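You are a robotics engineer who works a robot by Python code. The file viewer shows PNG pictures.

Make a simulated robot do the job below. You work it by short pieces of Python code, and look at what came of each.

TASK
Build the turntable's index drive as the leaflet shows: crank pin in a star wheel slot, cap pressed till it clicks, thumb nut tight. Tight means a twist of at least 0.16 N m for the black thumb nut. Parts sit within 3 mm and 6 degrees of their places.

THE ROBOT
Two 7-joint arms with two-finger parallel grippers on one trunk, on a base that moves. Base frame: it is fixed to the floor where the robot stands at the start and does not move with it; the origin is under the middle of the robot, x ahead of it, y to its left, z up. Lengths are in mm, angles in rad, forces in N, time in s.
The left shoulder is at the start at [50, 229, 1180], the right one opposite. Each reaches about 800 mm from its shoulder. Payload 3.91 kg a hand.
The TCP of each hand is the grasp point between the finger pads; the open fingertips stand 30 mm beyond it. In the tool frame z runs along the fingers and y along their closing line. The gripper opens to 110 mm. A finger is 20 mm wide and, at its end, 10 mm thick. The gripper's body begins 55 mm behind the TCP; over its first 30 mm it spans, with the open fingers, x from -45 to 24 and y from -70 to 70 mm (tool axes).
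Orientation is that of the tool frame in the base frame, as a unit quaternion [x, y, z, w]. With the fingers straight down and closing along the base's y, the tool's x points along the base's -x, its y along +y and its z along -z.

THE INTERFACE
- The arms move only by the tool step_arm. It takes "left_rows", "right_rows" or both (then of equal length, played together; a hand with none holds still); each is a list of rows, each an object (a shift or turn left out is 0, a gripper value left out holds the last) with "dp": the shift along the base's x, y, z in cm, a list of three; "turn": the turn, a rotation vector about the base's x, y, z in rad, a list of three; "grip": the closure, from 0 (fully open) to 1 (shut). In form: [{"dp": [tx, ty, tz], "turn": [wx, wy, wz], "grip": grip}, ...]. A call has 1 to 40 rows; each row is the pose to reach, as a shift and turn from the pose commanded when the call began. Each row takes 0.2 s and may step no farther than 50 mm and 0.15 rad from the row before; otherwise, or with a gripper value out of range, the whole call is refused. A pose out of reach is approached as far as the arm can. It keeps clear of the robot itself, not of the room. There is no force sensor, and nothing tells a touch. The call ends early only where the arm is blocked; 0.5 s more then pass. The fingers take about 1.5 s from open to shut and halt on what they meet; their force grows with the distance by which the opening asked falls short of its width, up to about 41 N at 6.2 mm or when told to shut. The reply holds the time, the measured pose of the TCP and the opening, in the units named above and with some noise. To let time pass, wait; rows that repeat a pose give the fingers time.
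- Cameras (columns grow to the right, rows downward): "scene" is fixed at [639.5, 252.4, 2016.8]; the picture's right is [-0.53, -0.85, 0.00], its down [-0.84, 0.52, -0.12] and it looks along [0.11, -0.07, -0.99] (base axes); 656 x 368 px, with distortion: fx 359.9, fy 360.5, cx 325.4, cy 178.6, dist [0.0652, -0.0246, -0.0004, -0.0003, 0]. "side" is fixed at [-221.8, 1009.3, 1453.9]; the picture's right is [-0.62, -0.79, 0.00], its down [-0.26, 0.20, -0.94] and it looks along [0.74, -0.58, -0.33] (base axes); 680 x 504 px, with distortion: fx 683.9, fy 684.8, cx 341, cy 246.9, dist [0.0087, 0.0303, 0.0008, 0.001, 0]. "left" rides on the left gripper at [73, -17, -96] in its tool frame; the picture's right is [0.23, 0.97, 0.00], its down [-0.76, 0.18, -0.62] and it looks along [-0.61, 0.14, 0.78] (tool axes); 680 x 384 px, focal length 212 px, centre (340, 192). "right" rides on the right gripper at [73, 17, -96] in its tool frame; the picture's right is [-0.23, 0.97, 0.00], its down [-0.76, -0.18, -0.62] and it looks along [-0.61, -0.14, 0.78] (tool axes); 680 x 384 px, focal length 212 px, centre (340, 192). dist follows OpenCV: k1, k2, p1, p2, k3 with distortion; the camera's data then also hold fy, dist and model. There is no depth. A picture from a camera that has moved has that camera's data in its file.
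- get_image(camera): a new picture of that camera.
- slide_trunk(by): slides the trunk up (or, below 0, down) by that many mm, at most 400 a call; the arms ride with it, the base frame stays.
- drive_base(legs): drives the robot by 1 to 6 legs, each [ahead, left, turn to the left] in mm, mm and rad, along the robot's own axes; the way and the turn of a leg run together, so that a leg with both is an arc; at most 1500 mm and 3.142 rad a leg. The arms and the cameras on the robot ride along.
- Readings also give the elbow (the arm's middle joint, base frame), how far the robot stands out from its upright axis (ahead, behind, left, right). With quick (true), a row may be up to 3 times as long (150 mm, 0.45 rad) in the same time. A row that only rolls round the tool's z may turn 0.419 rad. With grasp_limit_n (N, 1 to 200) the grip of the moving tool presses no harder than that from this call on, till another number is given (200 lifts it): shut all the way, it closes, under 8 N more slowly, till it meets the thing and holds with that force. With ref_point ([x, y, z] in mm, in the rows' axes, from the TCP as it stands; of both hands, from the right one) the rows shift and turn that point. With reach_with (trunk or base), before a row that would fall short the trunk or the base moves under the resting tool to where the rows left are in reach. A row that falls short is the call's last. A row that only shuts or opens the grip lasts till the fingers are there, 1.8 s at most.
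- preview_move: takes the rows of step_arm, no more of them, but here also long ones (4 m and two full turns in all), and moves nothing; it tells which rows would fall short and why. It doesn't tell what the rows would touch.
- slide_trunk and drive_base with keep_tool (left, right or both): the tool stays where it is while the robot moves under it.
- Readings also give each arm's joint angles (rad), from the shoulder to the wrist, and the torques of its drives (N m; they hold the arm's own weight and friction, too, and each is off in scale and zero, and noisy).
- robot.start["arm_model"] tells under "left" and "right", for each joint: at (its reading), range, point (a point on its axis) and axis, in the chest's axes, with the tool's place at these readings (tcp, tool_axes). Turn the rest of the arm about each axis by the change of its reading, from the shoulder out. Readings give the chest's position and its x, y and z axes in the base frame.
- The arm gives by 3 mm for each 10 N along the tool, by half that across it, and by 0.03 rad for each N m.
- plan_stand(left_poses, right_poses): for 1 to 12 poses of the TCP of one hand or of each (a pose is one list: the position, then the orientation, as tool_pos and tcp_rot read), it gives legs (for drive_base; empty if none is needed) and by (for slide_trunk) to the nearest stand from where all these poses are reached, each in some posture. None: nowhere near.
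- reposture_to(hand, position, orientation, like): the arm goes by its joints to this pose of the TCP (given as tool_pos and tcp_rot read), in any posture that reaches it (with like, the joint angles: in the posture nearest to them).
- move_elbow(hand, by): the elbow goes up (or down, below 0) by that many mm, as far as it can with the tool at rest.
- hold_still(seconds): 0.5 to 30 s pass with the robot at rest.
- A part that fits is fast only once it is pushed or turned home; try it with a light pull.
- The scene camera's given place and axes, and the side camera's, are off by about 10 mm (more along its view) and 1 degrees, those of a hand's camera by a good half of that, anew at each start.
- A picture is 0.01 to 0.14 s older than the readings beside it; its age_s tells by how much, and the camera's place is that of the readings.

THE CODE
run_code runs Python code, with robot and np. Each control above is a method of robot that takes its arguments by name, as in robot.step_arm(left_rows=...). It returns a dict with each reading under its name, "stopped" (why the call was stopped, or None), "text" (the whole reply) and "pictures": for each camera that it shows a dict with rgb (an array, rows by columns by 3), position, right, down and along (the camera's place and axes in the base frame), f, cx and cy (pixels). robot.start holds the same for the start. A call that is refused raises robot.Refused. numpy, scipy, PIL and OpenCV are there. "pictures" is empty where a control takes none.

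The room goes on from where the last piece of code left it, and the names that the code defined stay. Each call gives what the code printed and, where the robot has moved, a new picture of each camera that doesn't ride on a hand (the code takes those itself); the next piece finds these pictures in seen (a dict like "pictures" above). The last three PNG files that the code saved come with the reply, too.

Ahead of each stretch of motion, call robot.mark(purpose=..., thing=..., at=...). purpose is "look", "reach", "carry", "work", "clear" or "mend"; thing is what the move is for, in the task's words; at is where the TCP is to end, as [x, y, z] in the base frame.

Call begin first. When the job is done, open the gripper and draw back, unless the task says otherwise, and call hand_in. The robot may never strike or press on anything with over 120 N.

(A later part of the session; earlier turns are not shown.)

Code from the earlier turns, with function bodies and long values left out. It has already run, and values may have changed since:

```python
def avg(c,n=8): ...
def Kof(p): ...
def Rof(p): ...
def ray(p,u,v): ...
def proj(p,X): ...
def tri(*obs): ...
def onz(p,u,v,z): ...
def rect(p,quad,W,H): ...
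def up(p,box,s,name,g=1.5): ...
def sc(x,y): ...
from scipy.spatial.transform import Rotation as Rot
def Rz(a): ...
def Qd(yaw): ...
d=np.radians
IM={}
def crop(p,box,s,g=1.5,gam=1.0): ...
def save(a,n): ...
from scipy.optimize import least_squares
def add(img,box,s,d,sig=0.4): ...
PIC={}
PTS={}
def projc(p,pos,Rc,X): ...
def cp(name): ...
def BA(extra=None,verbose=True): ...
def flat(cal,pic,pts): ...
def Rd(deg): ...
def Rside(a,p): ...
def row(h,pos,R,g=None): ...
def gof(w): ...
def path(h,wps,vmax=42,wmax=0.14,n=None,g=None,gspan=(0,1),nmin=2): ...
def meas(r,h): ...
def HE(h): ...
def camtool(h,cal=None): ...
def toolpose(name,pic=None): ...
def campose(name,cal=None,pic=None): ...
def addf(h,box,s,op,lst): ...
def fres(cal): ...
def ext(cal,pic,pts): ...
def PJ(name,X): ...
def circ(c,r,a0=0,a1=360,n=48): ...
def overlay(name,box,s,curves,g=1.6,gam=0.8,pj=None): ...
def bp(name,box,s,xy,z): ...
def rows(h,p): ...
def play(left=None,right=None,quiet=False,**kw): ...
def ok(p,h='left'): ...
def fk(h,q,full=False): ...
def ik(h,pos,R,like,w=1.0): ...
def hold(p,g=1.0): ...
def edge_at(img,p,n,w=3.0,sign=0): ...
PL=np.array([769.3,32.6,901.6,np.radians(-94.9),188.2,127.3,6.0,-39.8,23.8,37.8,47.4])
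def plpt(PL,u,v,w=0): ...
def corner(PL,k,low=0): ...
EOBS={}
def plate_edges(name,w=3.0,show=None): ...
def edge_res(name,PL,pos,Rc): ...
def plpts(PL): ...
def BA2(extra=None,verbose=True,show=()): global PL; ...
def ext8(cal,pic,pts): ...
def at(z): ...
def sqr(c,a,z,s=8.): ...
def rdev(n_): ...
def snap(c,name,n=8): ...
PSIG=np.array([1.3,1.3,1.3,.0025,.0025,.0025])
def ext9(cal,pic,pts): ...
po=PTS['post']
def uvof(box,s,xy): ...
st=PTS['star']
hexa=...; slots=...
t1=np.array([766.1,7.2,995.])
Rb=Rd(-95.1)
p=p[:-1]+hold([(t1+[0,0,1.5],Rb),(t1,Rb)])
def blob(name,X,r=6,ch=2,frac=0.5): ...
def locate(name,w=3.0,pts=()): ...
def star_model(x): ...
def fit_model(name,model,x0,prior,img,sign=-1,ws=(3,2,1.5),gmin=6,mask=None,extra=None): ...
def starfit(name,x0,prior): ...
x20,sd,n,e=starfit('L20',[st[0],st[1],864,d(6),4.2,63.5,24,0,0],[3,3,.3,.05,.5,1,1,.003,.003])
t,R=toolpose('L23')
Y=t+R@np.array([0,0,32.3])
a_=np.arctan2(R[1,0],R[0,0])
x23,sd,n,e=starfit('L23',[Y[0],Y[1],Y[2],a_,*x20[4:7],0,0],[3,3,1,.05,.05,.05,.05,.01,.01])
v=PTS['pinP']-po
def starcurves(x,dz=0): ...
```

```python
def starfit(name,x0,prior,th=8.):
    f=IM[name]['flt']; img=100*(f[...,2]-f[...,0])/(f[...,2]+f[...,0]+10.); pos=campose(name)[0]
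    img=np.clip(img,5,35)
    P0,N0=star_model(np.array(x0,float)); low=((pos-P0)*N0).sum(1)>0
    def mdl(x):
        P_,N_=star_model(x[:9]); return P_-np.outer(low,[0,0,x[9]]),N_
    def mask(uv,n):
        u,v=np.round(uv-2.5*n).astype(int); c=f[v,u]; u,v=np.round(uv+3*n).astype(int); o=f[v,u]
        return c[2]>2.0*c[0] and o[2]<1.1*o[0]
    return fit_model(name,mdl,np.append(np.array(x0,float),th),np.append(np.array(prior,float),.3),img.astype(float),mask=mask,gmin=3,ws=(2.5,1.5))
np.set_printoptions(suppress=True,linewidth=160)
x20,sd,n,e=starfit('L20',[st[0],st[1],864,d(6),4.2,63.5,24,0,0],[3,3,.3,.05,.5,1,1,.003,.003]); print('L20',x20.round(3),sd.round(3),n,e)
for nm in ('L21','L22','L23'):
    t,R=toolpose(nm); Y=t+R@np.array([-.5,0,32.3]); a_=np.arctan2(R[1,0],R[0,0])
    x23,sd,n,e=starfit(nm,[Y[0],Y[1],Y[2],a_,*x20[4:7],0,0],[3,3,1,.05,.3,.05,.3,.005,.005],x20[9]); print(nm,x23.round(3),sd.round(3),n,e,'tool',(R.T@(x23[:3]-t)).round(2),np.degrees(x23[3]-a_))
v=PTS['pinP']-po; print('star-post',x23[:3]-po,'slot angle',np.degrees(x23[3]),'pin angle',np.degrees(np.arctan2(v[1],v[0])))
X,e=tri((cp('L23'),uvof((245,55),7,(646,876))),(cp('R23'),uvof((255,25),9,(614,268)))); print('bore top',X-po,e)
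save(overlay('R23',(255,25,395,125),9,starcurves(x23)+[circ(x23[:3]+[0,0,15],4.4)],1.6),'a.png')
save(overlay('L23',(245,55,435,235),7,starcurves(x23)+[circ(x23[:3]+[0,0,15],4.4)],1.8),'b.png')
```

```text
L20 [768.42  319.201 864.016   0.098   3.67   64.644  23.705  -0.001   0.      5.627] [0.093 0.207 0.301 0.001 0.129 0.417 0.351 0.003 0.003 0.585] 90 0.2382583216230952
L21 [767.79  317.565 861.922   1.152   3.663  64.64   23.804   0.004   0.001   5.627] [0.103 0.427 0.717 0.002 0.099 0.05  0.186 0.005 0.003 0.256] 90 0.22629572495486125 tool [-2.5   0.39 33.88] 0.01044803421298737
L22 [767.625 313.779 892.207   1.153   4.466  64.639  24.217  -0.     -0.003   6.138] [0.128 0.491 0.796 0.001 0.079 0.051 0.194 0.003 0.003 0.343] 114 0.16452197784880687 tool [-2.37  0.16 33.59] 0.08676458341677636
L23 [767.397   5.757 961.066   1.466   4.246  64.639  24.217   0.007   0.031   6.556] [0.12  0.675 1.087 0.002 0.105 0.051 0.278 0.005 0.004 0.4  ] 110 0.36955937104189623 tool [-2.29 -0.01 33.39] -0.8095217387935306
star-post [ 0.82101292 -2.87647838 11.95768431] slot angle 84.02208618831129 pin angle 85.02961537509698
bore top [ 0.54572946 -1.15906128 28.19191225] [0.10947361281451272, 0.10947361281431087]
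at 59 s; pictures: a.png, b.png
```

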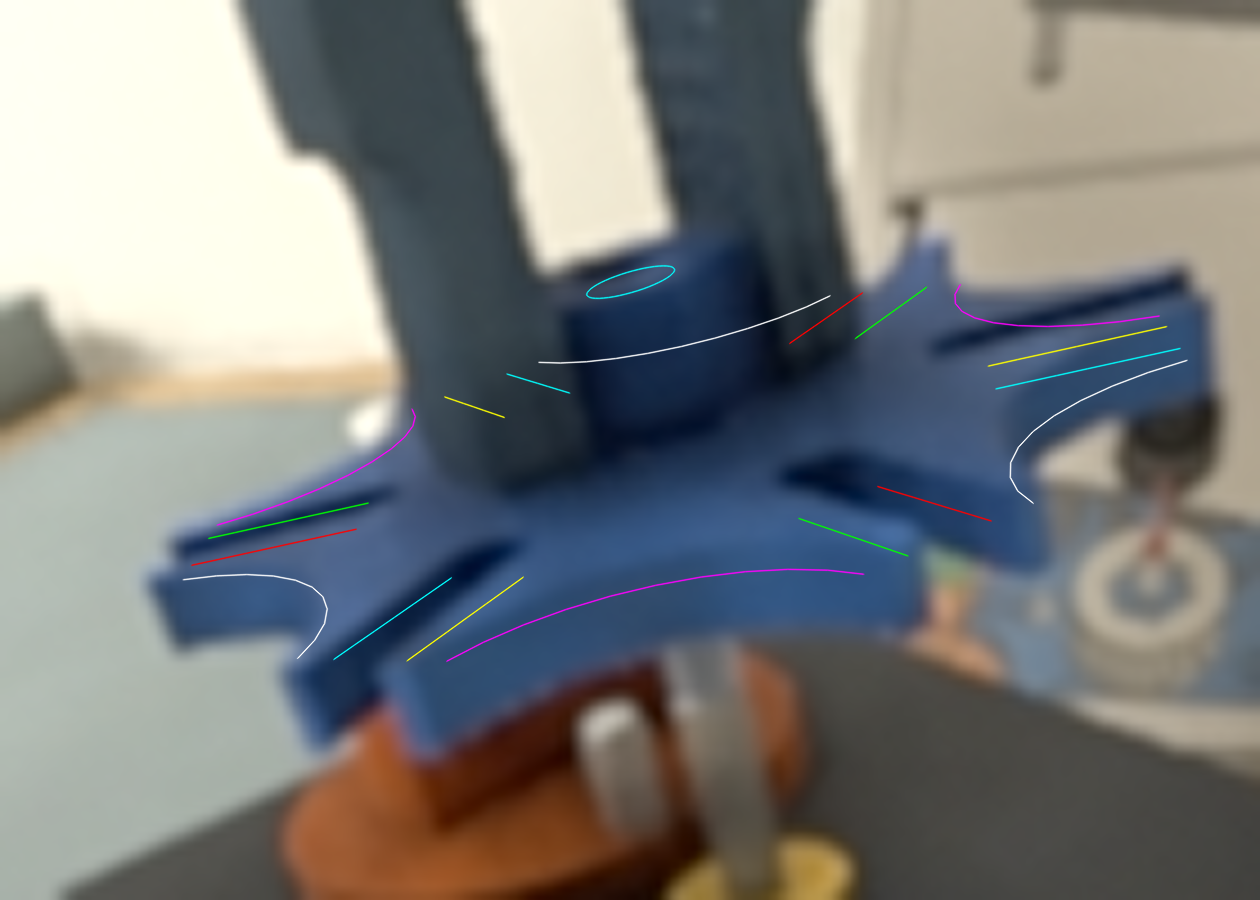

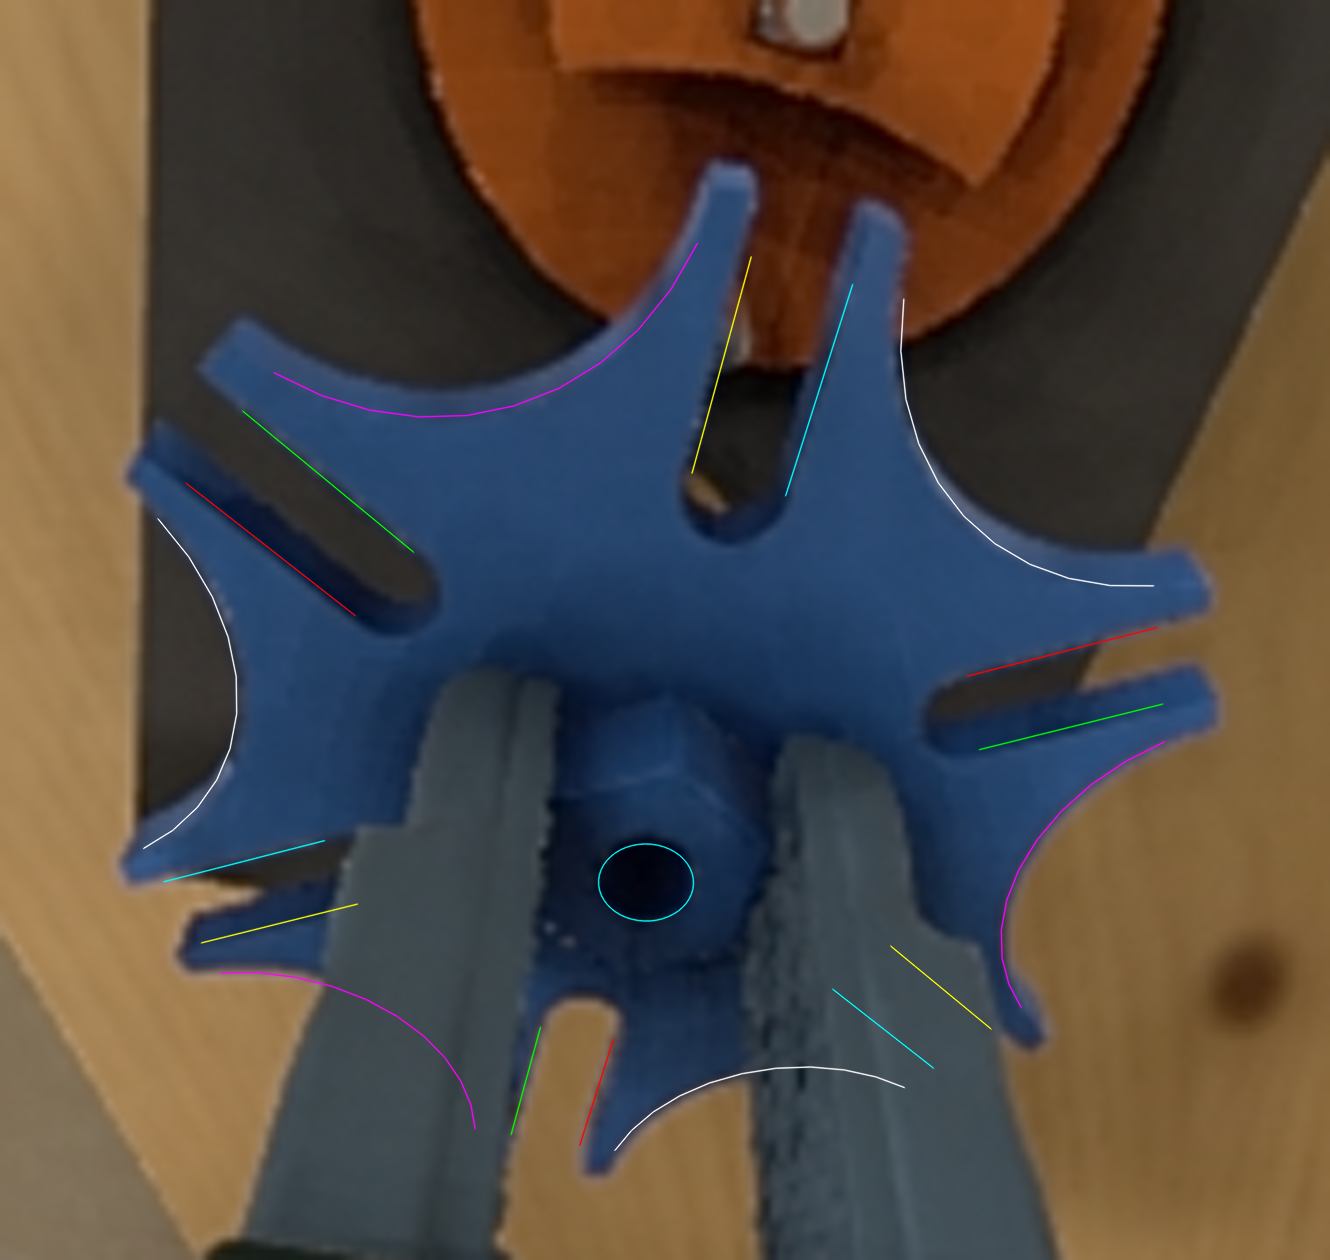

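```python
t,R=toolpose('L23'); sb=R.T@(X-t); print(sb)
tx=np.array([766.1,8.0,0]); Rb=Rd(-95.0)
r=play(hold([(at(z),Rb) for z in (994,992,989,986,982,978,974)])); L24=snap('left','L24',6); R24=snap('right','R24',6); PIC['R24']=PIC['R8'].copy()
locate('L24',4); t,R=toolpose('L24'); Y=t+R@sb; print(Y-po,Y)
save(overlay('L24',(245,15,435,235),5,[circ(Y,4.4),circ(PTS['shaft'],2.2),circ(PTS['pinP'],3)],1.8),'a.png')
save(overlay('R24',(255,45,395,145),9,[circ(Y,4.4)],1.6),'b.png')
```

```text
[-0.60706921 -0.3828266  17.14974473]
left t 61.0 cmd [766.1   8.  974. ] err [0.8 0.7 0.4] rot err deg [0.   0.   0.06] open 21.1 
  q [1.501, 0.079, -1.557, 1.571, 1.501, -1.58, -0.166] tq [7.48, -0.57, 5.97, -0.35, 0.0, 0.11, -0.05] elbow [724.7, 303.8, 1163.2] chest [362.6, 73.1, 1185.6]
L24 dev [ 0.62 -0.05  0.74] [ 0.01 -0.01  0.  ] sd [0.22 1.3  0.2 ] [('c2c3', 23, 0.03), ('c4c1', 19, 0.03)] []
[-0.29052886 -1.25202702  8.47850382] [766.28550581   7.38122226 957.58664021]
at 61 s; pictures: scene, side, a.png, b.png
```

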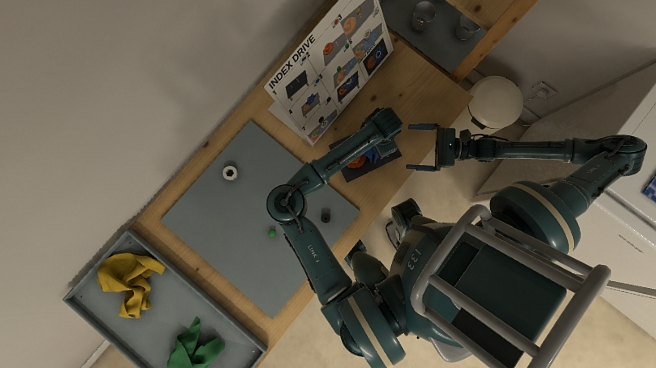

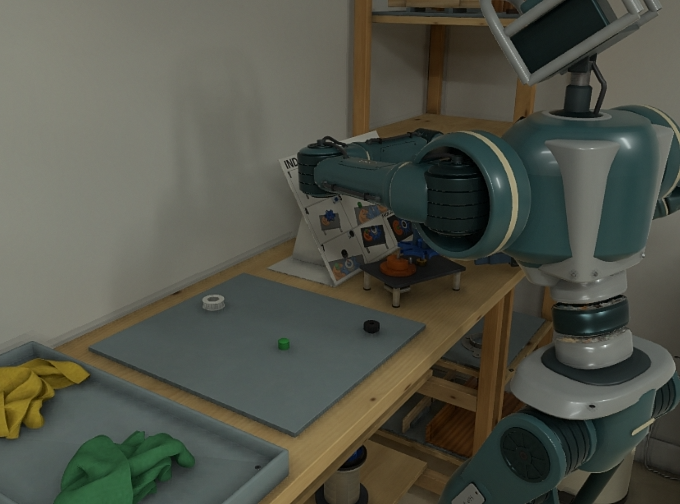

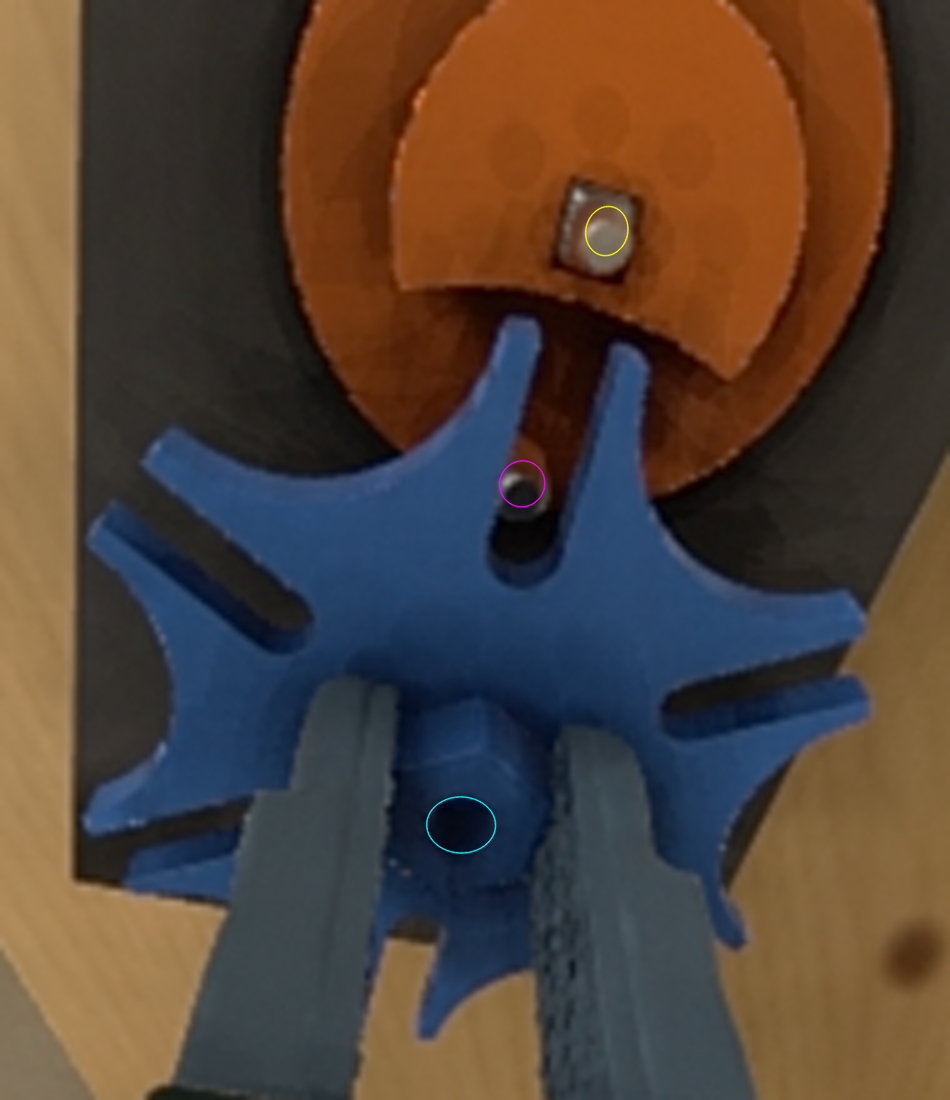

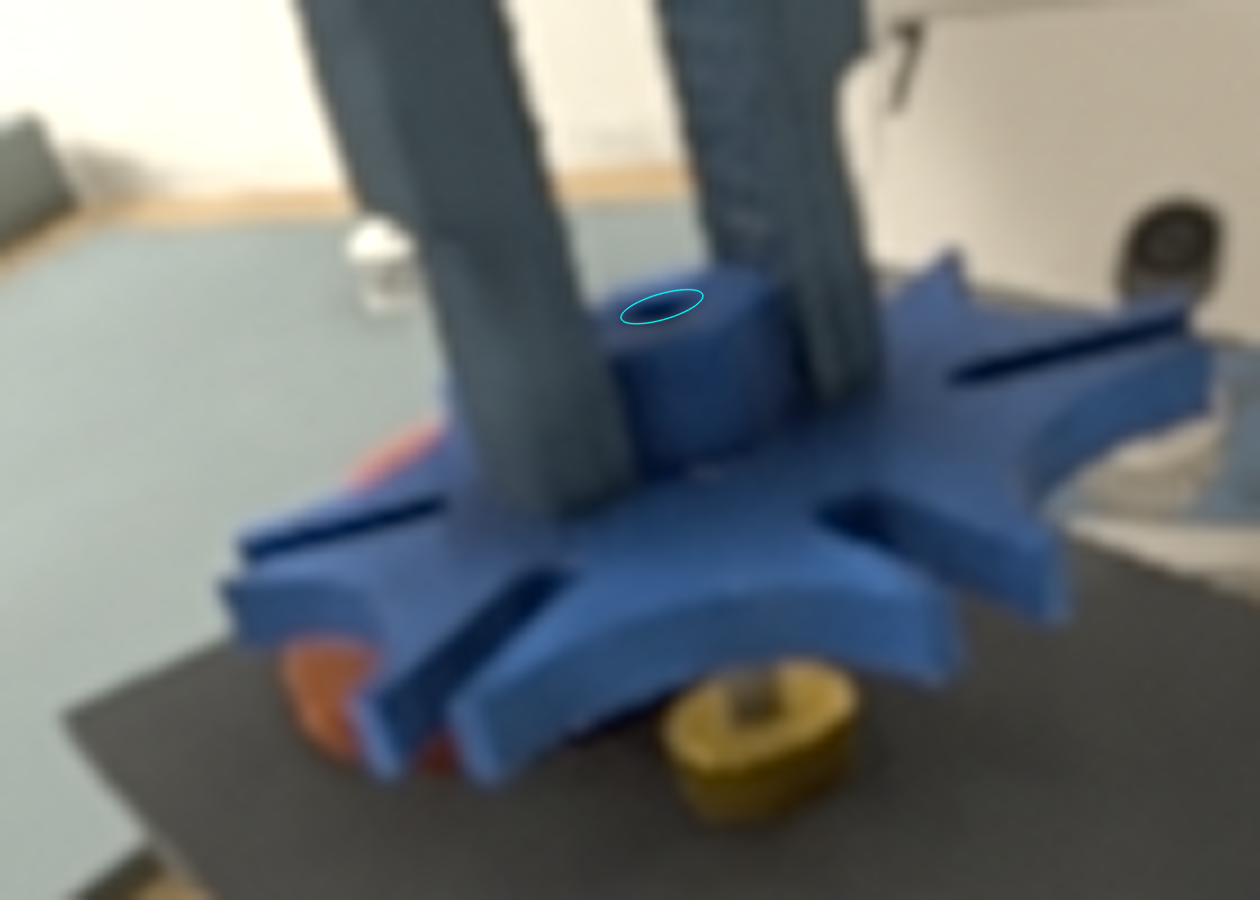

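```python
r=play(hold([(at(z),Rb) for z in (970,966,963,960,956,953,951.3)])); L25=snap('left','L25',6); R25=snap('right','R25',6); PIC['R25']=PIC['R8'].copy()
PIC['L25']=np.array([.5,1,.5,0,0,0]); locate('L25',4); t,R=toolpose('L25'); Y=t+R@sb; print(Y-po,Y)
save(overlay('L25',(245,15,435,235),5,[circ(Y,4.4),circ(PTS['shaft'],2.2),circ(PTS['pinP'],3)],1.8),'a.png')
save(overlay('R25',(255,60,395,160),9,[circ(Y,4.4)],1.6),'b.png')
if Y[2]<936.2:
    robot.mark(purpose='clear',thing='star wheel',at=at(990).tolist())
    r=play([(at(951.3),Rb,gof(38))]); L26=snap('left','L26'); R26=snap('right','R26'); PIC['R26']=PIC['R8'].copy()
    save(crop(L26,(245,15,435,235),5,1.8,.8),'c.png')
```

```text
left t 62.6 cmd [766.1   8.  951.3] err [ 0.6  0.8 23. ] rot err deg [-0.18 -0.48  0.06] open 21.1 
  q [1.496, 0.079, -1.555, 1.567, 1.491, -1.576, -0.171] tq [-3.19, -1.31, -6.43, -1.91, -0.42, 0.67, -0.06] elbow [724.0, 304.6, 1158.4] chest [359.8, 73.2, 1185.0]
L25 dev [ 0. -0.  0.] [0. 0. 0.] sd [1.3  1.3  1.95] [] []
[ -0.91031406  -1.20464287 -14.95788112] [765.66572061   7.42860641 934.15025527]
left t 63.6 cmd [766.1   8.  951.3] err [-0.1  2.6  1.2] rot err deg [ 0.08 -0.08  0.06] open 38.1 
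  q [1.463, 0.08, -1.587, 1.566, 1.464, -1.548, -0.171] tq [8.94, -0.44, 6.83, -0.1, 0.0, -0.08, 0.0] elbow [724.0, 307.1, 1150.5] chest [363.3, 71.8, 1185.8]
at 64 s; pictures: scene, side, a.png, b.png, c.png
```

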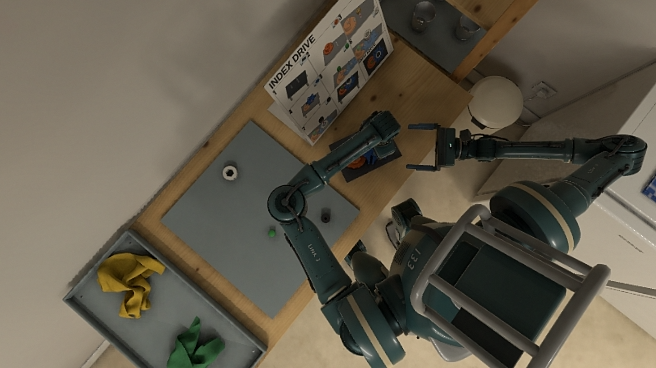

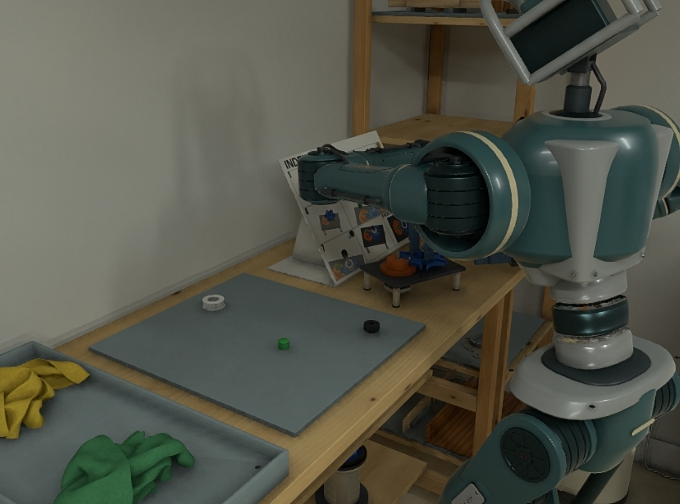

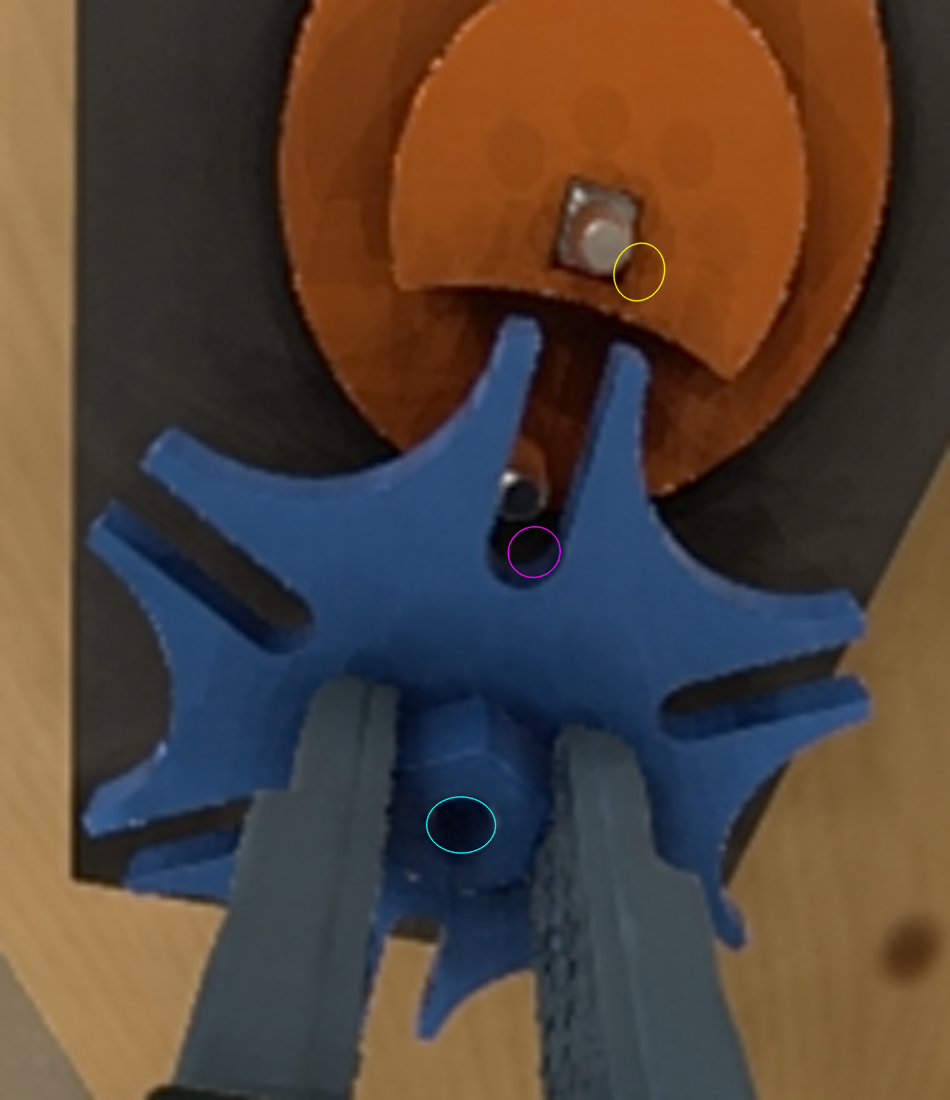

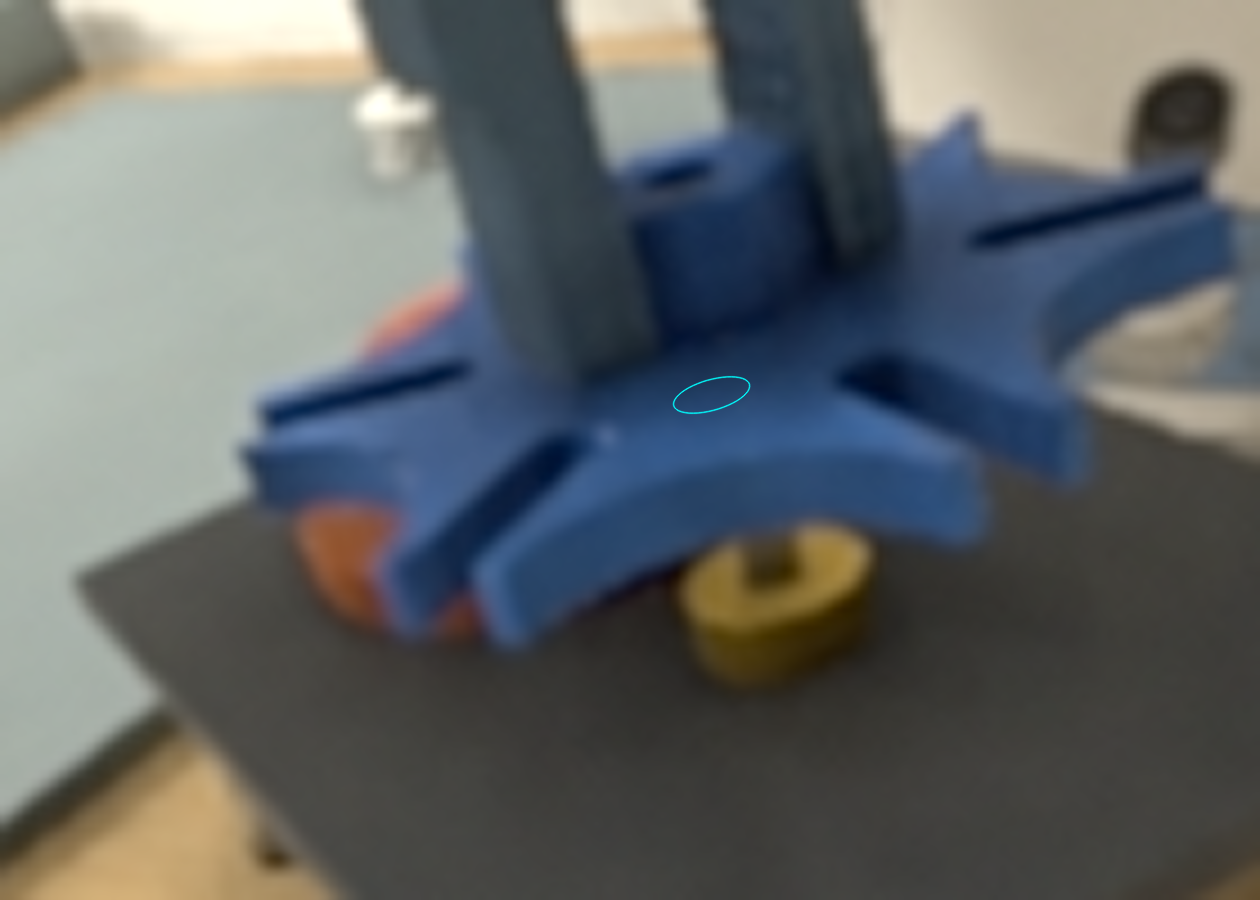

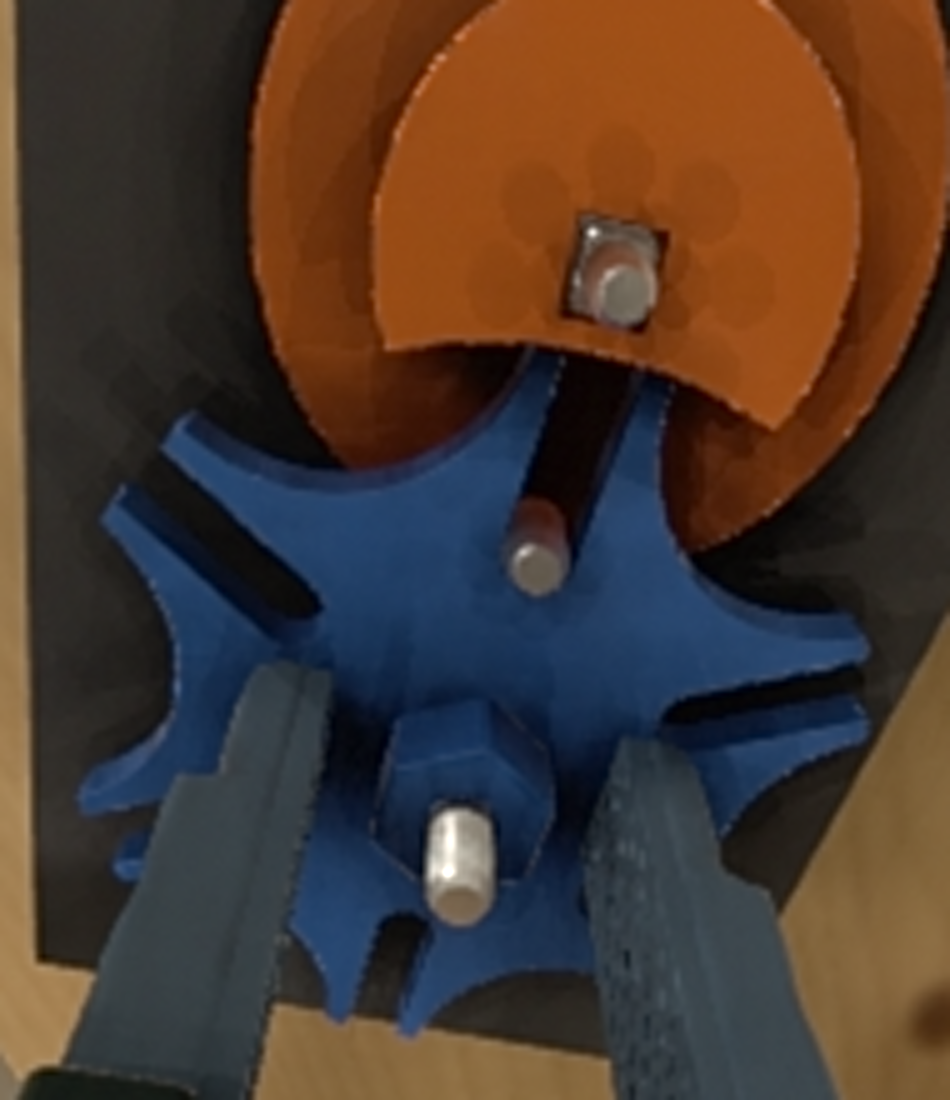

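```python
PIC['L26']=np.array([.5,1.5,.5,0,0,0]); B=(245,15)
locate('L26',4,[(PTS['shaft'],np.array(uvof(B,5,(623,294)))),(po,np.array(uvof(B,5,(460,904))))])
locate('R26',4)
S26=snap('scene','S26',8); plate_edges('S26'); print([(a+b,len(e),float(np.round(np.median(r),2))) for (a,b,_,e),r in zip(EOBS['S26'],edge_res('S26',PL,*campose('S26')))]); del EOBS['S26']
xs=np.array([po[0],po[1],919.8,d(85),4.4,64.6,24.1,0,0])
save(overlay('R26',(255,60,395,160),9,starcurves(xs)+[hexa(po,d(85),22,934.8),circ(po,2.7),[PTS[k] for k in('c1','c2','c3')]],1.6),'a.png')
save(overlay('L26',(245,45,435,235),6,starcurves(xs)+[hexa(po,d(85),22,934.8)],1.8),'b.png')
```

```text
L26 dev [0.77 1.91 0.09] [ 0.18 -0.01 -0.08] sd [0.09 0.09 0.11] [('c2c3', 26, -0.03), ('c3c4', 14, 0.08), ('c4c1', 18, -0.02)] [array([0.09, 0.09]), array([-0.11, -0.04])]
R26 dev [-1.56 -1.07  0.95] [ 0.03 -0.02 -0.  ] sd [0.29 0.34 0.37] [('c2c3', 25, -0.02), ('c3c4', 7, -0.01), ('c4c1', 9, -0.04)] []
[('c1c2', 16, 0.01), ('c2c3', 36, -0.01), ('c3c4', 17, 0.37), ('c4c1', 18, 0.18)]
at 64 s; pictures: a.png, b.png
```

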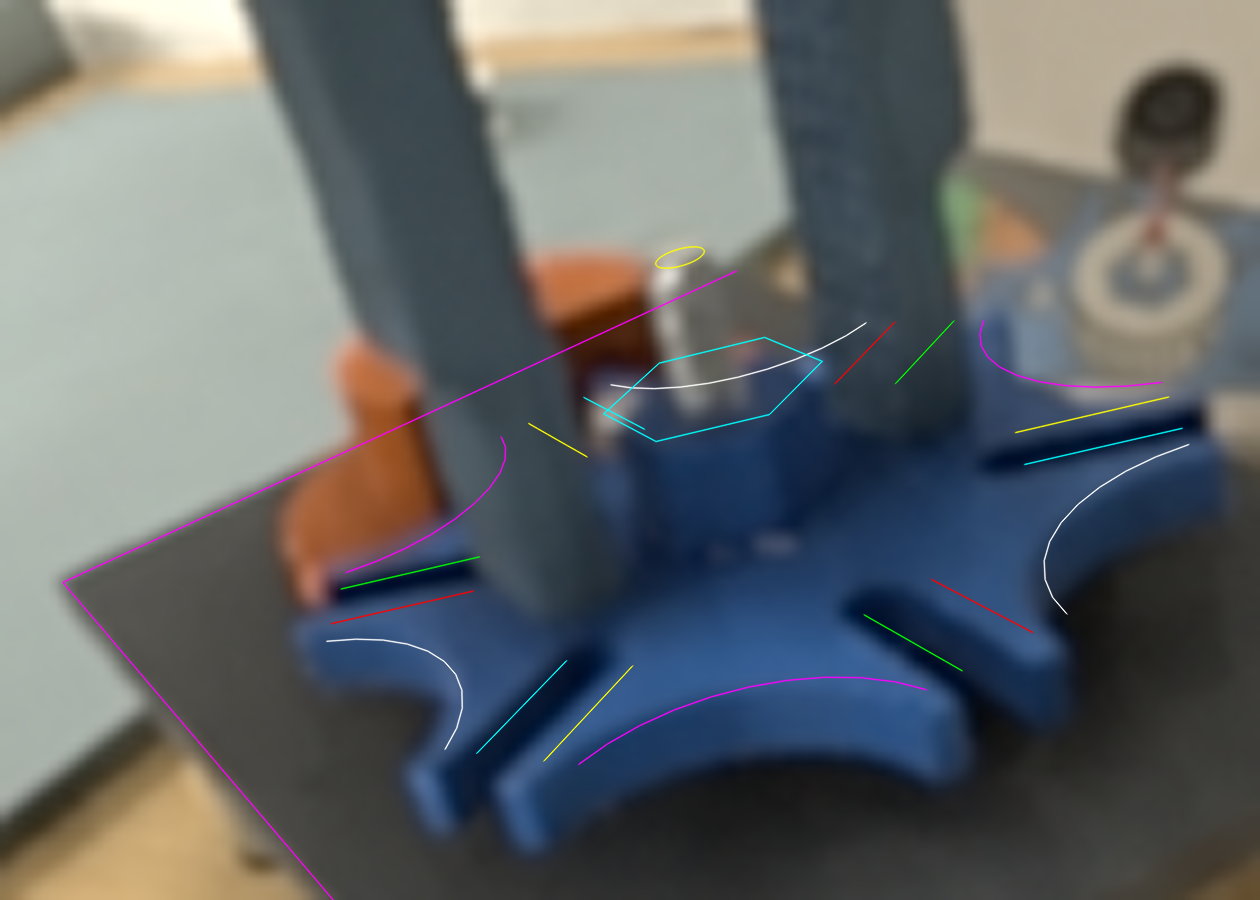

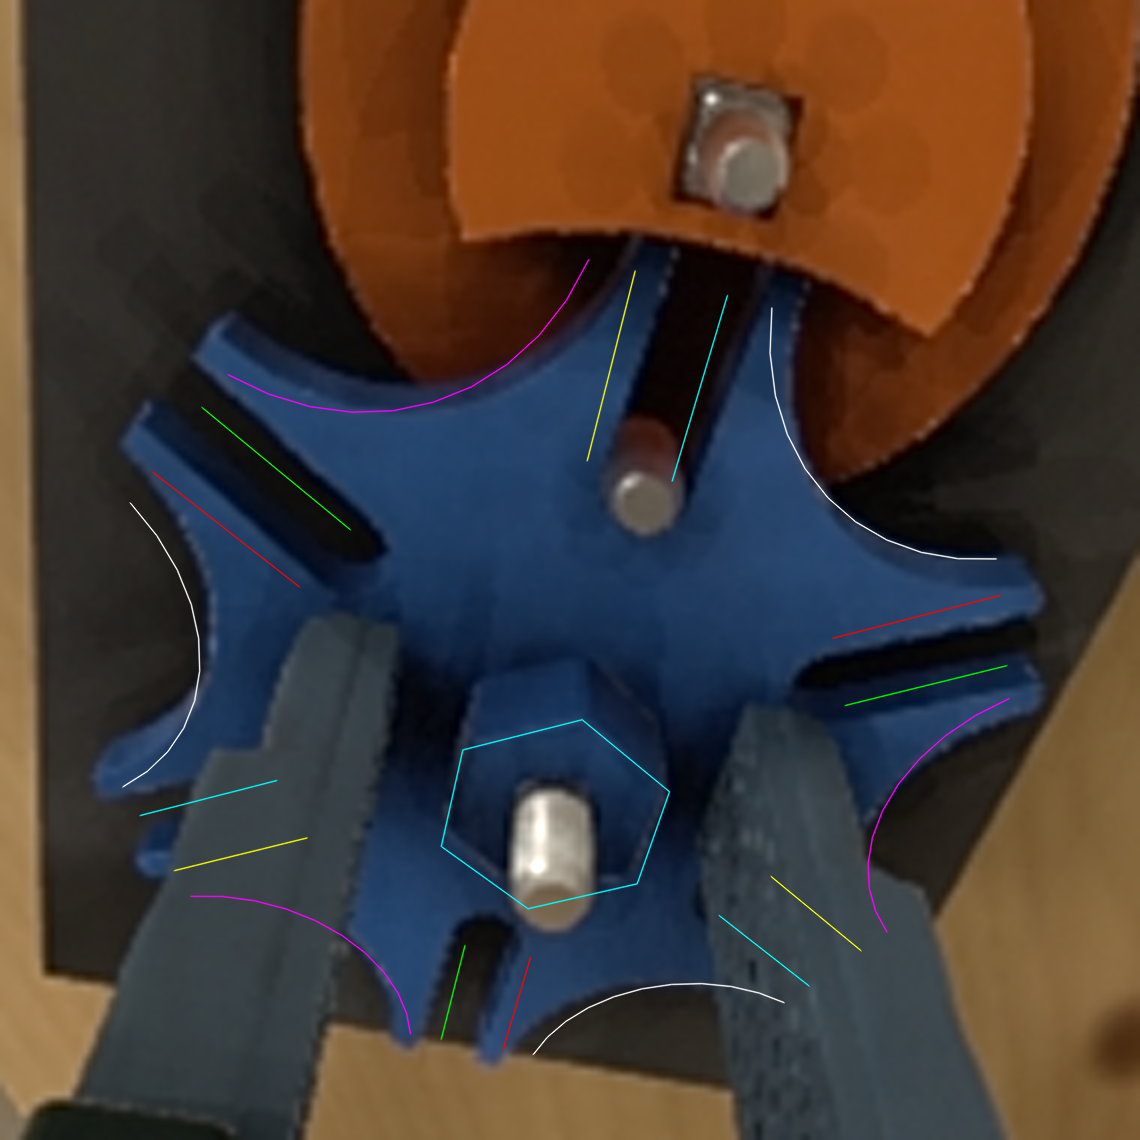

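```python
gc=PTS['green']; Rb=Rd(-95)
p=path('left',[(at(980),Rb),(at(997)+[-5,45,0],Rb),([720,300,975],Rb),([gc[0],gc[1]-4,925],Rb),([gc[0],gc[1],909],Rb)],g=gof(40),gspan=(.3,.8),vmax=38)
robot.mark(purpose='reach',thing='green cap',at=[gc[0],gc[1],890])
if ok(p):
    r=play(p); L27=snap('left','L27'); R27=snap('right','R27'); S27=snap('scene','S27',10); D27=snap('side','D27',10); PIC['L27']=np.append(rdev('L27')*.6,[0,0,0])
    save(overlay('L27',(290,115,390,205),11,[circ(gc,10.5),circ([gc[0],gc[1],856],10.5)],1.6),'a.png')
    save(crop(R27,(255,60,395,160),9,1.6,.8),'b.png')
```

```text
15 every row is in reach
left t 67.1 cmd [701. 408. 909.] err [1.9 1.1 0.1] rot err deg [-0.4   0.1  -0.27] open 39.9 
  q [1.339, 1.405, -1.618, 2.171, 1.384, -1.363, -0.873] tq [3.64, 0.71, 5.35, -0.35, -0.03, -0.02, -0.02] elbow [484.2, 603.0, 1165.9] chest [362.5, 72.8, 1181.4]
at 67 s; pictures: scene, side, a.png, b.png
```

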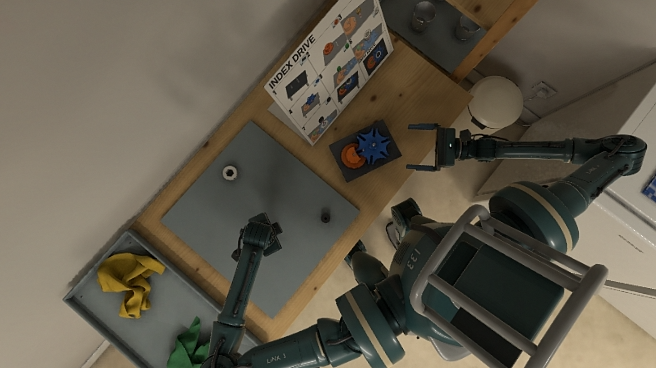

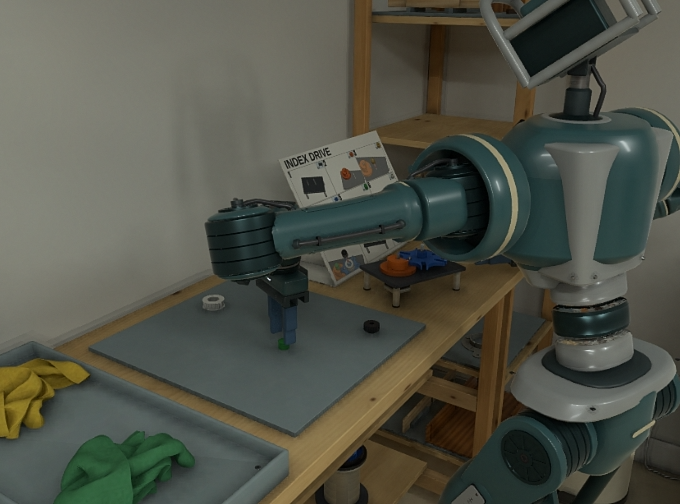

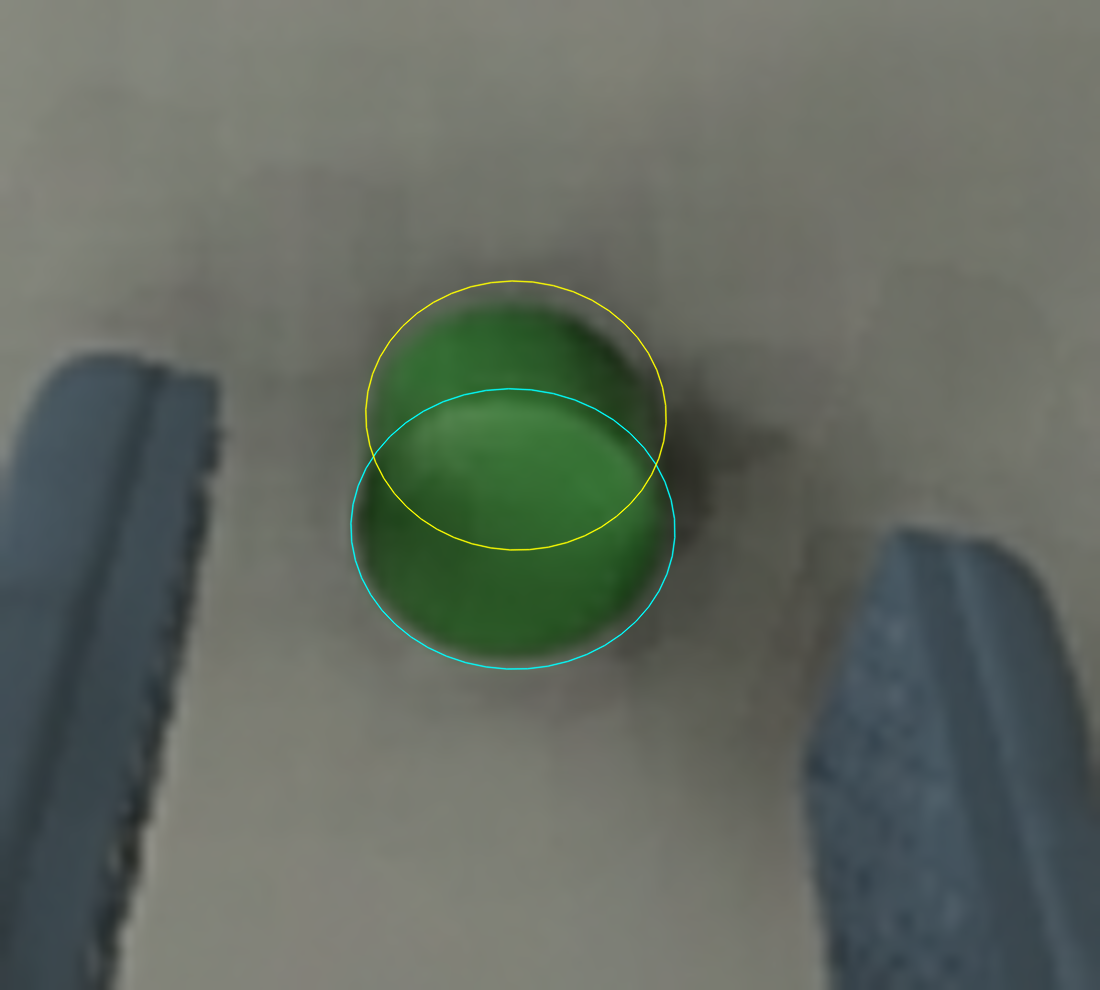

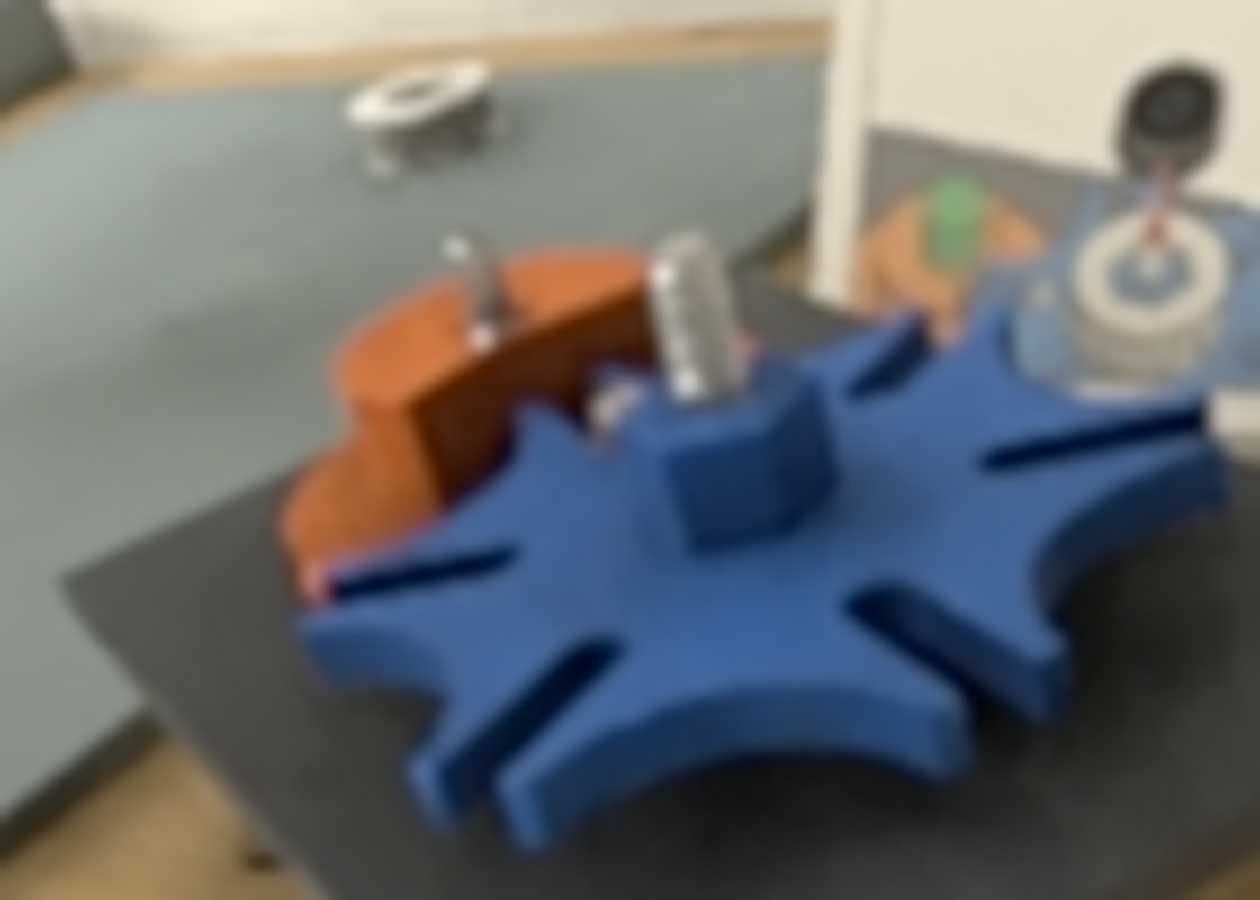

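```python
g0=np.array([gc[0]-.4,gc[1]-.3,889.4])
p=path('left',[(g0,Rb)],vmax=10,g=gof(32))
p+=[(g0,Rb,None),(g0,Rb,1.0),(g0,Rb,1.0)]
r=play(p); L28=snap('left','L28')
robot.mark(purpose='carry',thing='green cap',at=[771.7,70.4,962])
r=play(hold(path('left',[(g0+[2,-8,30],Rb)],vmax=14))); L29=snap('left','L29')
save(np.hstack([crop(L28,(300,125,380,205),8,1.6,.8),crop(L29,(300,125,380,205),8,1.6,.8)]),'a.png')
```

```text
left t 68.7 cmd [700.6 407.7 889.4] err [ 2.1 -0.9  0. ] rot err deg [-0.4   0.1  -0.27] open 19.1 
  q [1.295, 1.388, -1.639, 2.154, 1.34, -1.316, -0.862] tq [3.9, 1.76, 5.37, 0.1, -0.01, -0.07, -0.05] elbow [488.0, 602.8, 1157.8] chest [362.4, 72.8, 1181.4]
left t 70.0 cmd [702.6 399.7 919.4] err [ 0.3  0.7 -0.3] rot err deg [-0.32  0.18 -0.27] open 19.1 
  q [1.342, 1.393, -1.587, 2.19, 1.401, -1.396, -0.846] tq [3.88, 0.48, 5.73, -0.22, -0.05, -0.09, -0.03] elbow [483.7, 601.7, 1165.1] chest [362.5, 72.9, 1181.4]
at 70 s; pictures: scene, side, a.png
```

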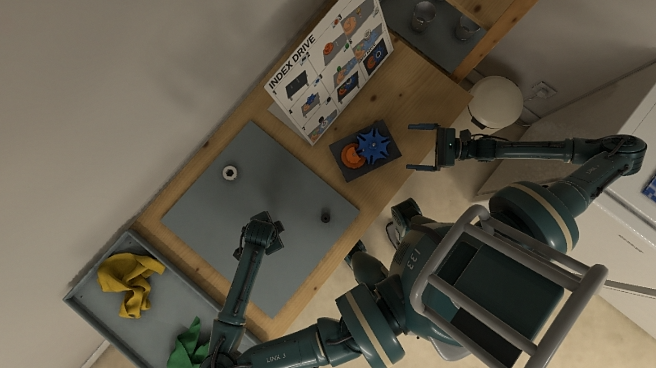

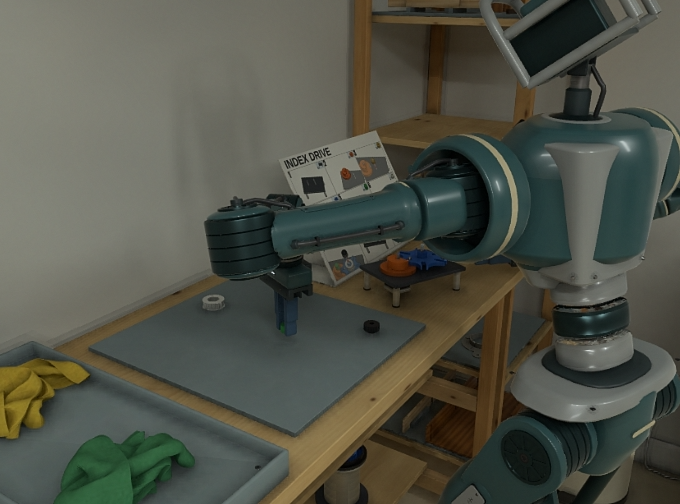

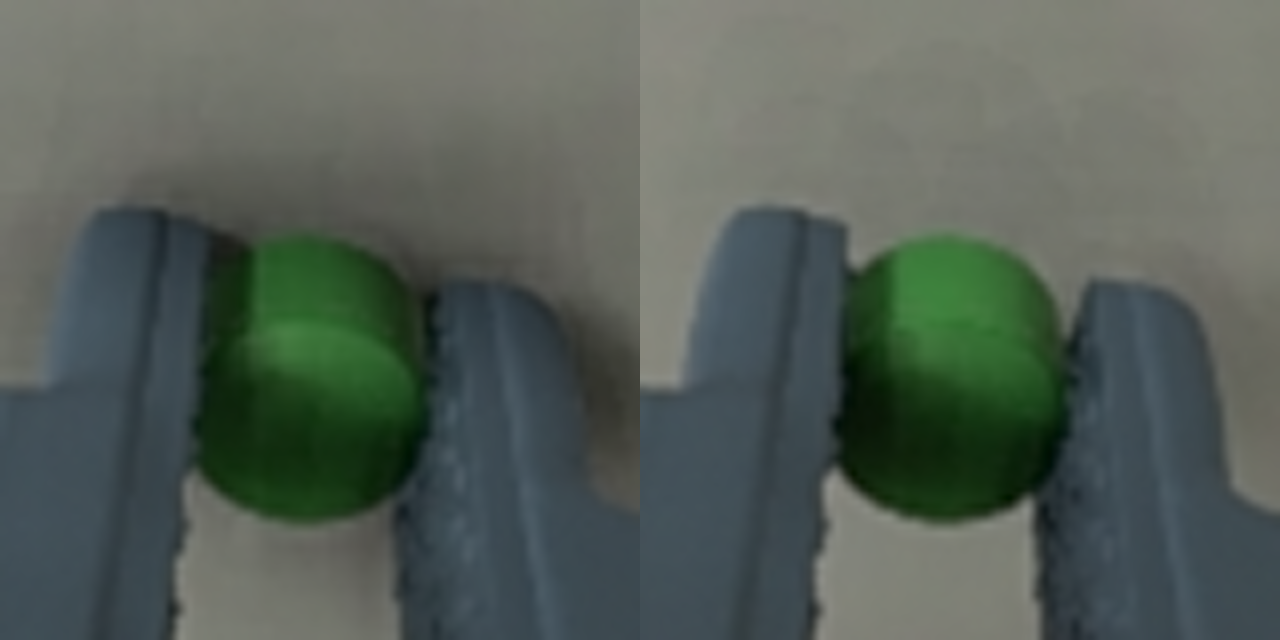

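```python
sh=PTS['shaft']; t1=np.array([771.8,70.4,977.])
p=hold(path('left',[([720,320,970],Rb),([760,140,1000],Rb),(t1+[0,7,16],Rb),(t1,Rb)],vmax=38))
p=p[:-1]+hold([(t1+[0,0,1.5],Rb),(t1,Rb)])
if ok(p):
    r=play(p); L30=snap('left','L30'); R30=snap('right','R30'); PIC['R30']=PIC['R26'].copy(); D30=snap('side','D30',12)
    PIC['L30']=np.append(rdev('L30'),[0,0,0]); locate('L30',4); locate('R30',3)
    t,R=toolpose('L30'); Y=t+R@np.array([0,0,33.4])
    save(overlay('L30',(300,130,380,230),10,[circ(Y,10),circ(Y+[0,0,14],10),circ(po,2.7)],1.8),'a.png')
    save(overlay('R30',(275,50,345,120),14,[circ(Y,10),circ(Y+[0,0,14],10),circ(sh,2.2),circ(po,2.7)],1.5),'b.png')
    print(Y-sh)
```

```text
13 every row is in reach
left t 72.9 cmd [771.8  70.4 977. ] err [-0.2  1.  -0.7] rot err deg [-0.32  0.18 -0.27] open 19.1 
  q [1.499, 0.279, -1.545, 1.728, 1.504, -1.583, -0.211] tq [8.32, -1.13, 6.34, -0.79, -0.04, -0.02, -0.09] elbow [719.7, 368.3, 1159.8] chest [362.4, 71.8, 1184.2]
L30 dev [ 0.42  1.14 -0.61] [-0.08  0.   -0.09] sd [0.18 0.14 0.19] [('c1c2', 35, -0.05), ('c2c3', 33, 0.02), ('c3c4', 14, -0.03), ('c4c1', 16, 0.03)] []
R30 dev [-1.91 -1.02  0.63] [ 0.03 -0.02 -0.01] sd [0.29 0.35 0.39] [('c2c3', 25, -0.02), ('c3c4', 8, -0.0), ('c4c1', 16, -0.04)] []
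[ 0.04314001 -0.32269653  3.89638596]
at 73 s; pictures: scene, side, a.png, b.png
```

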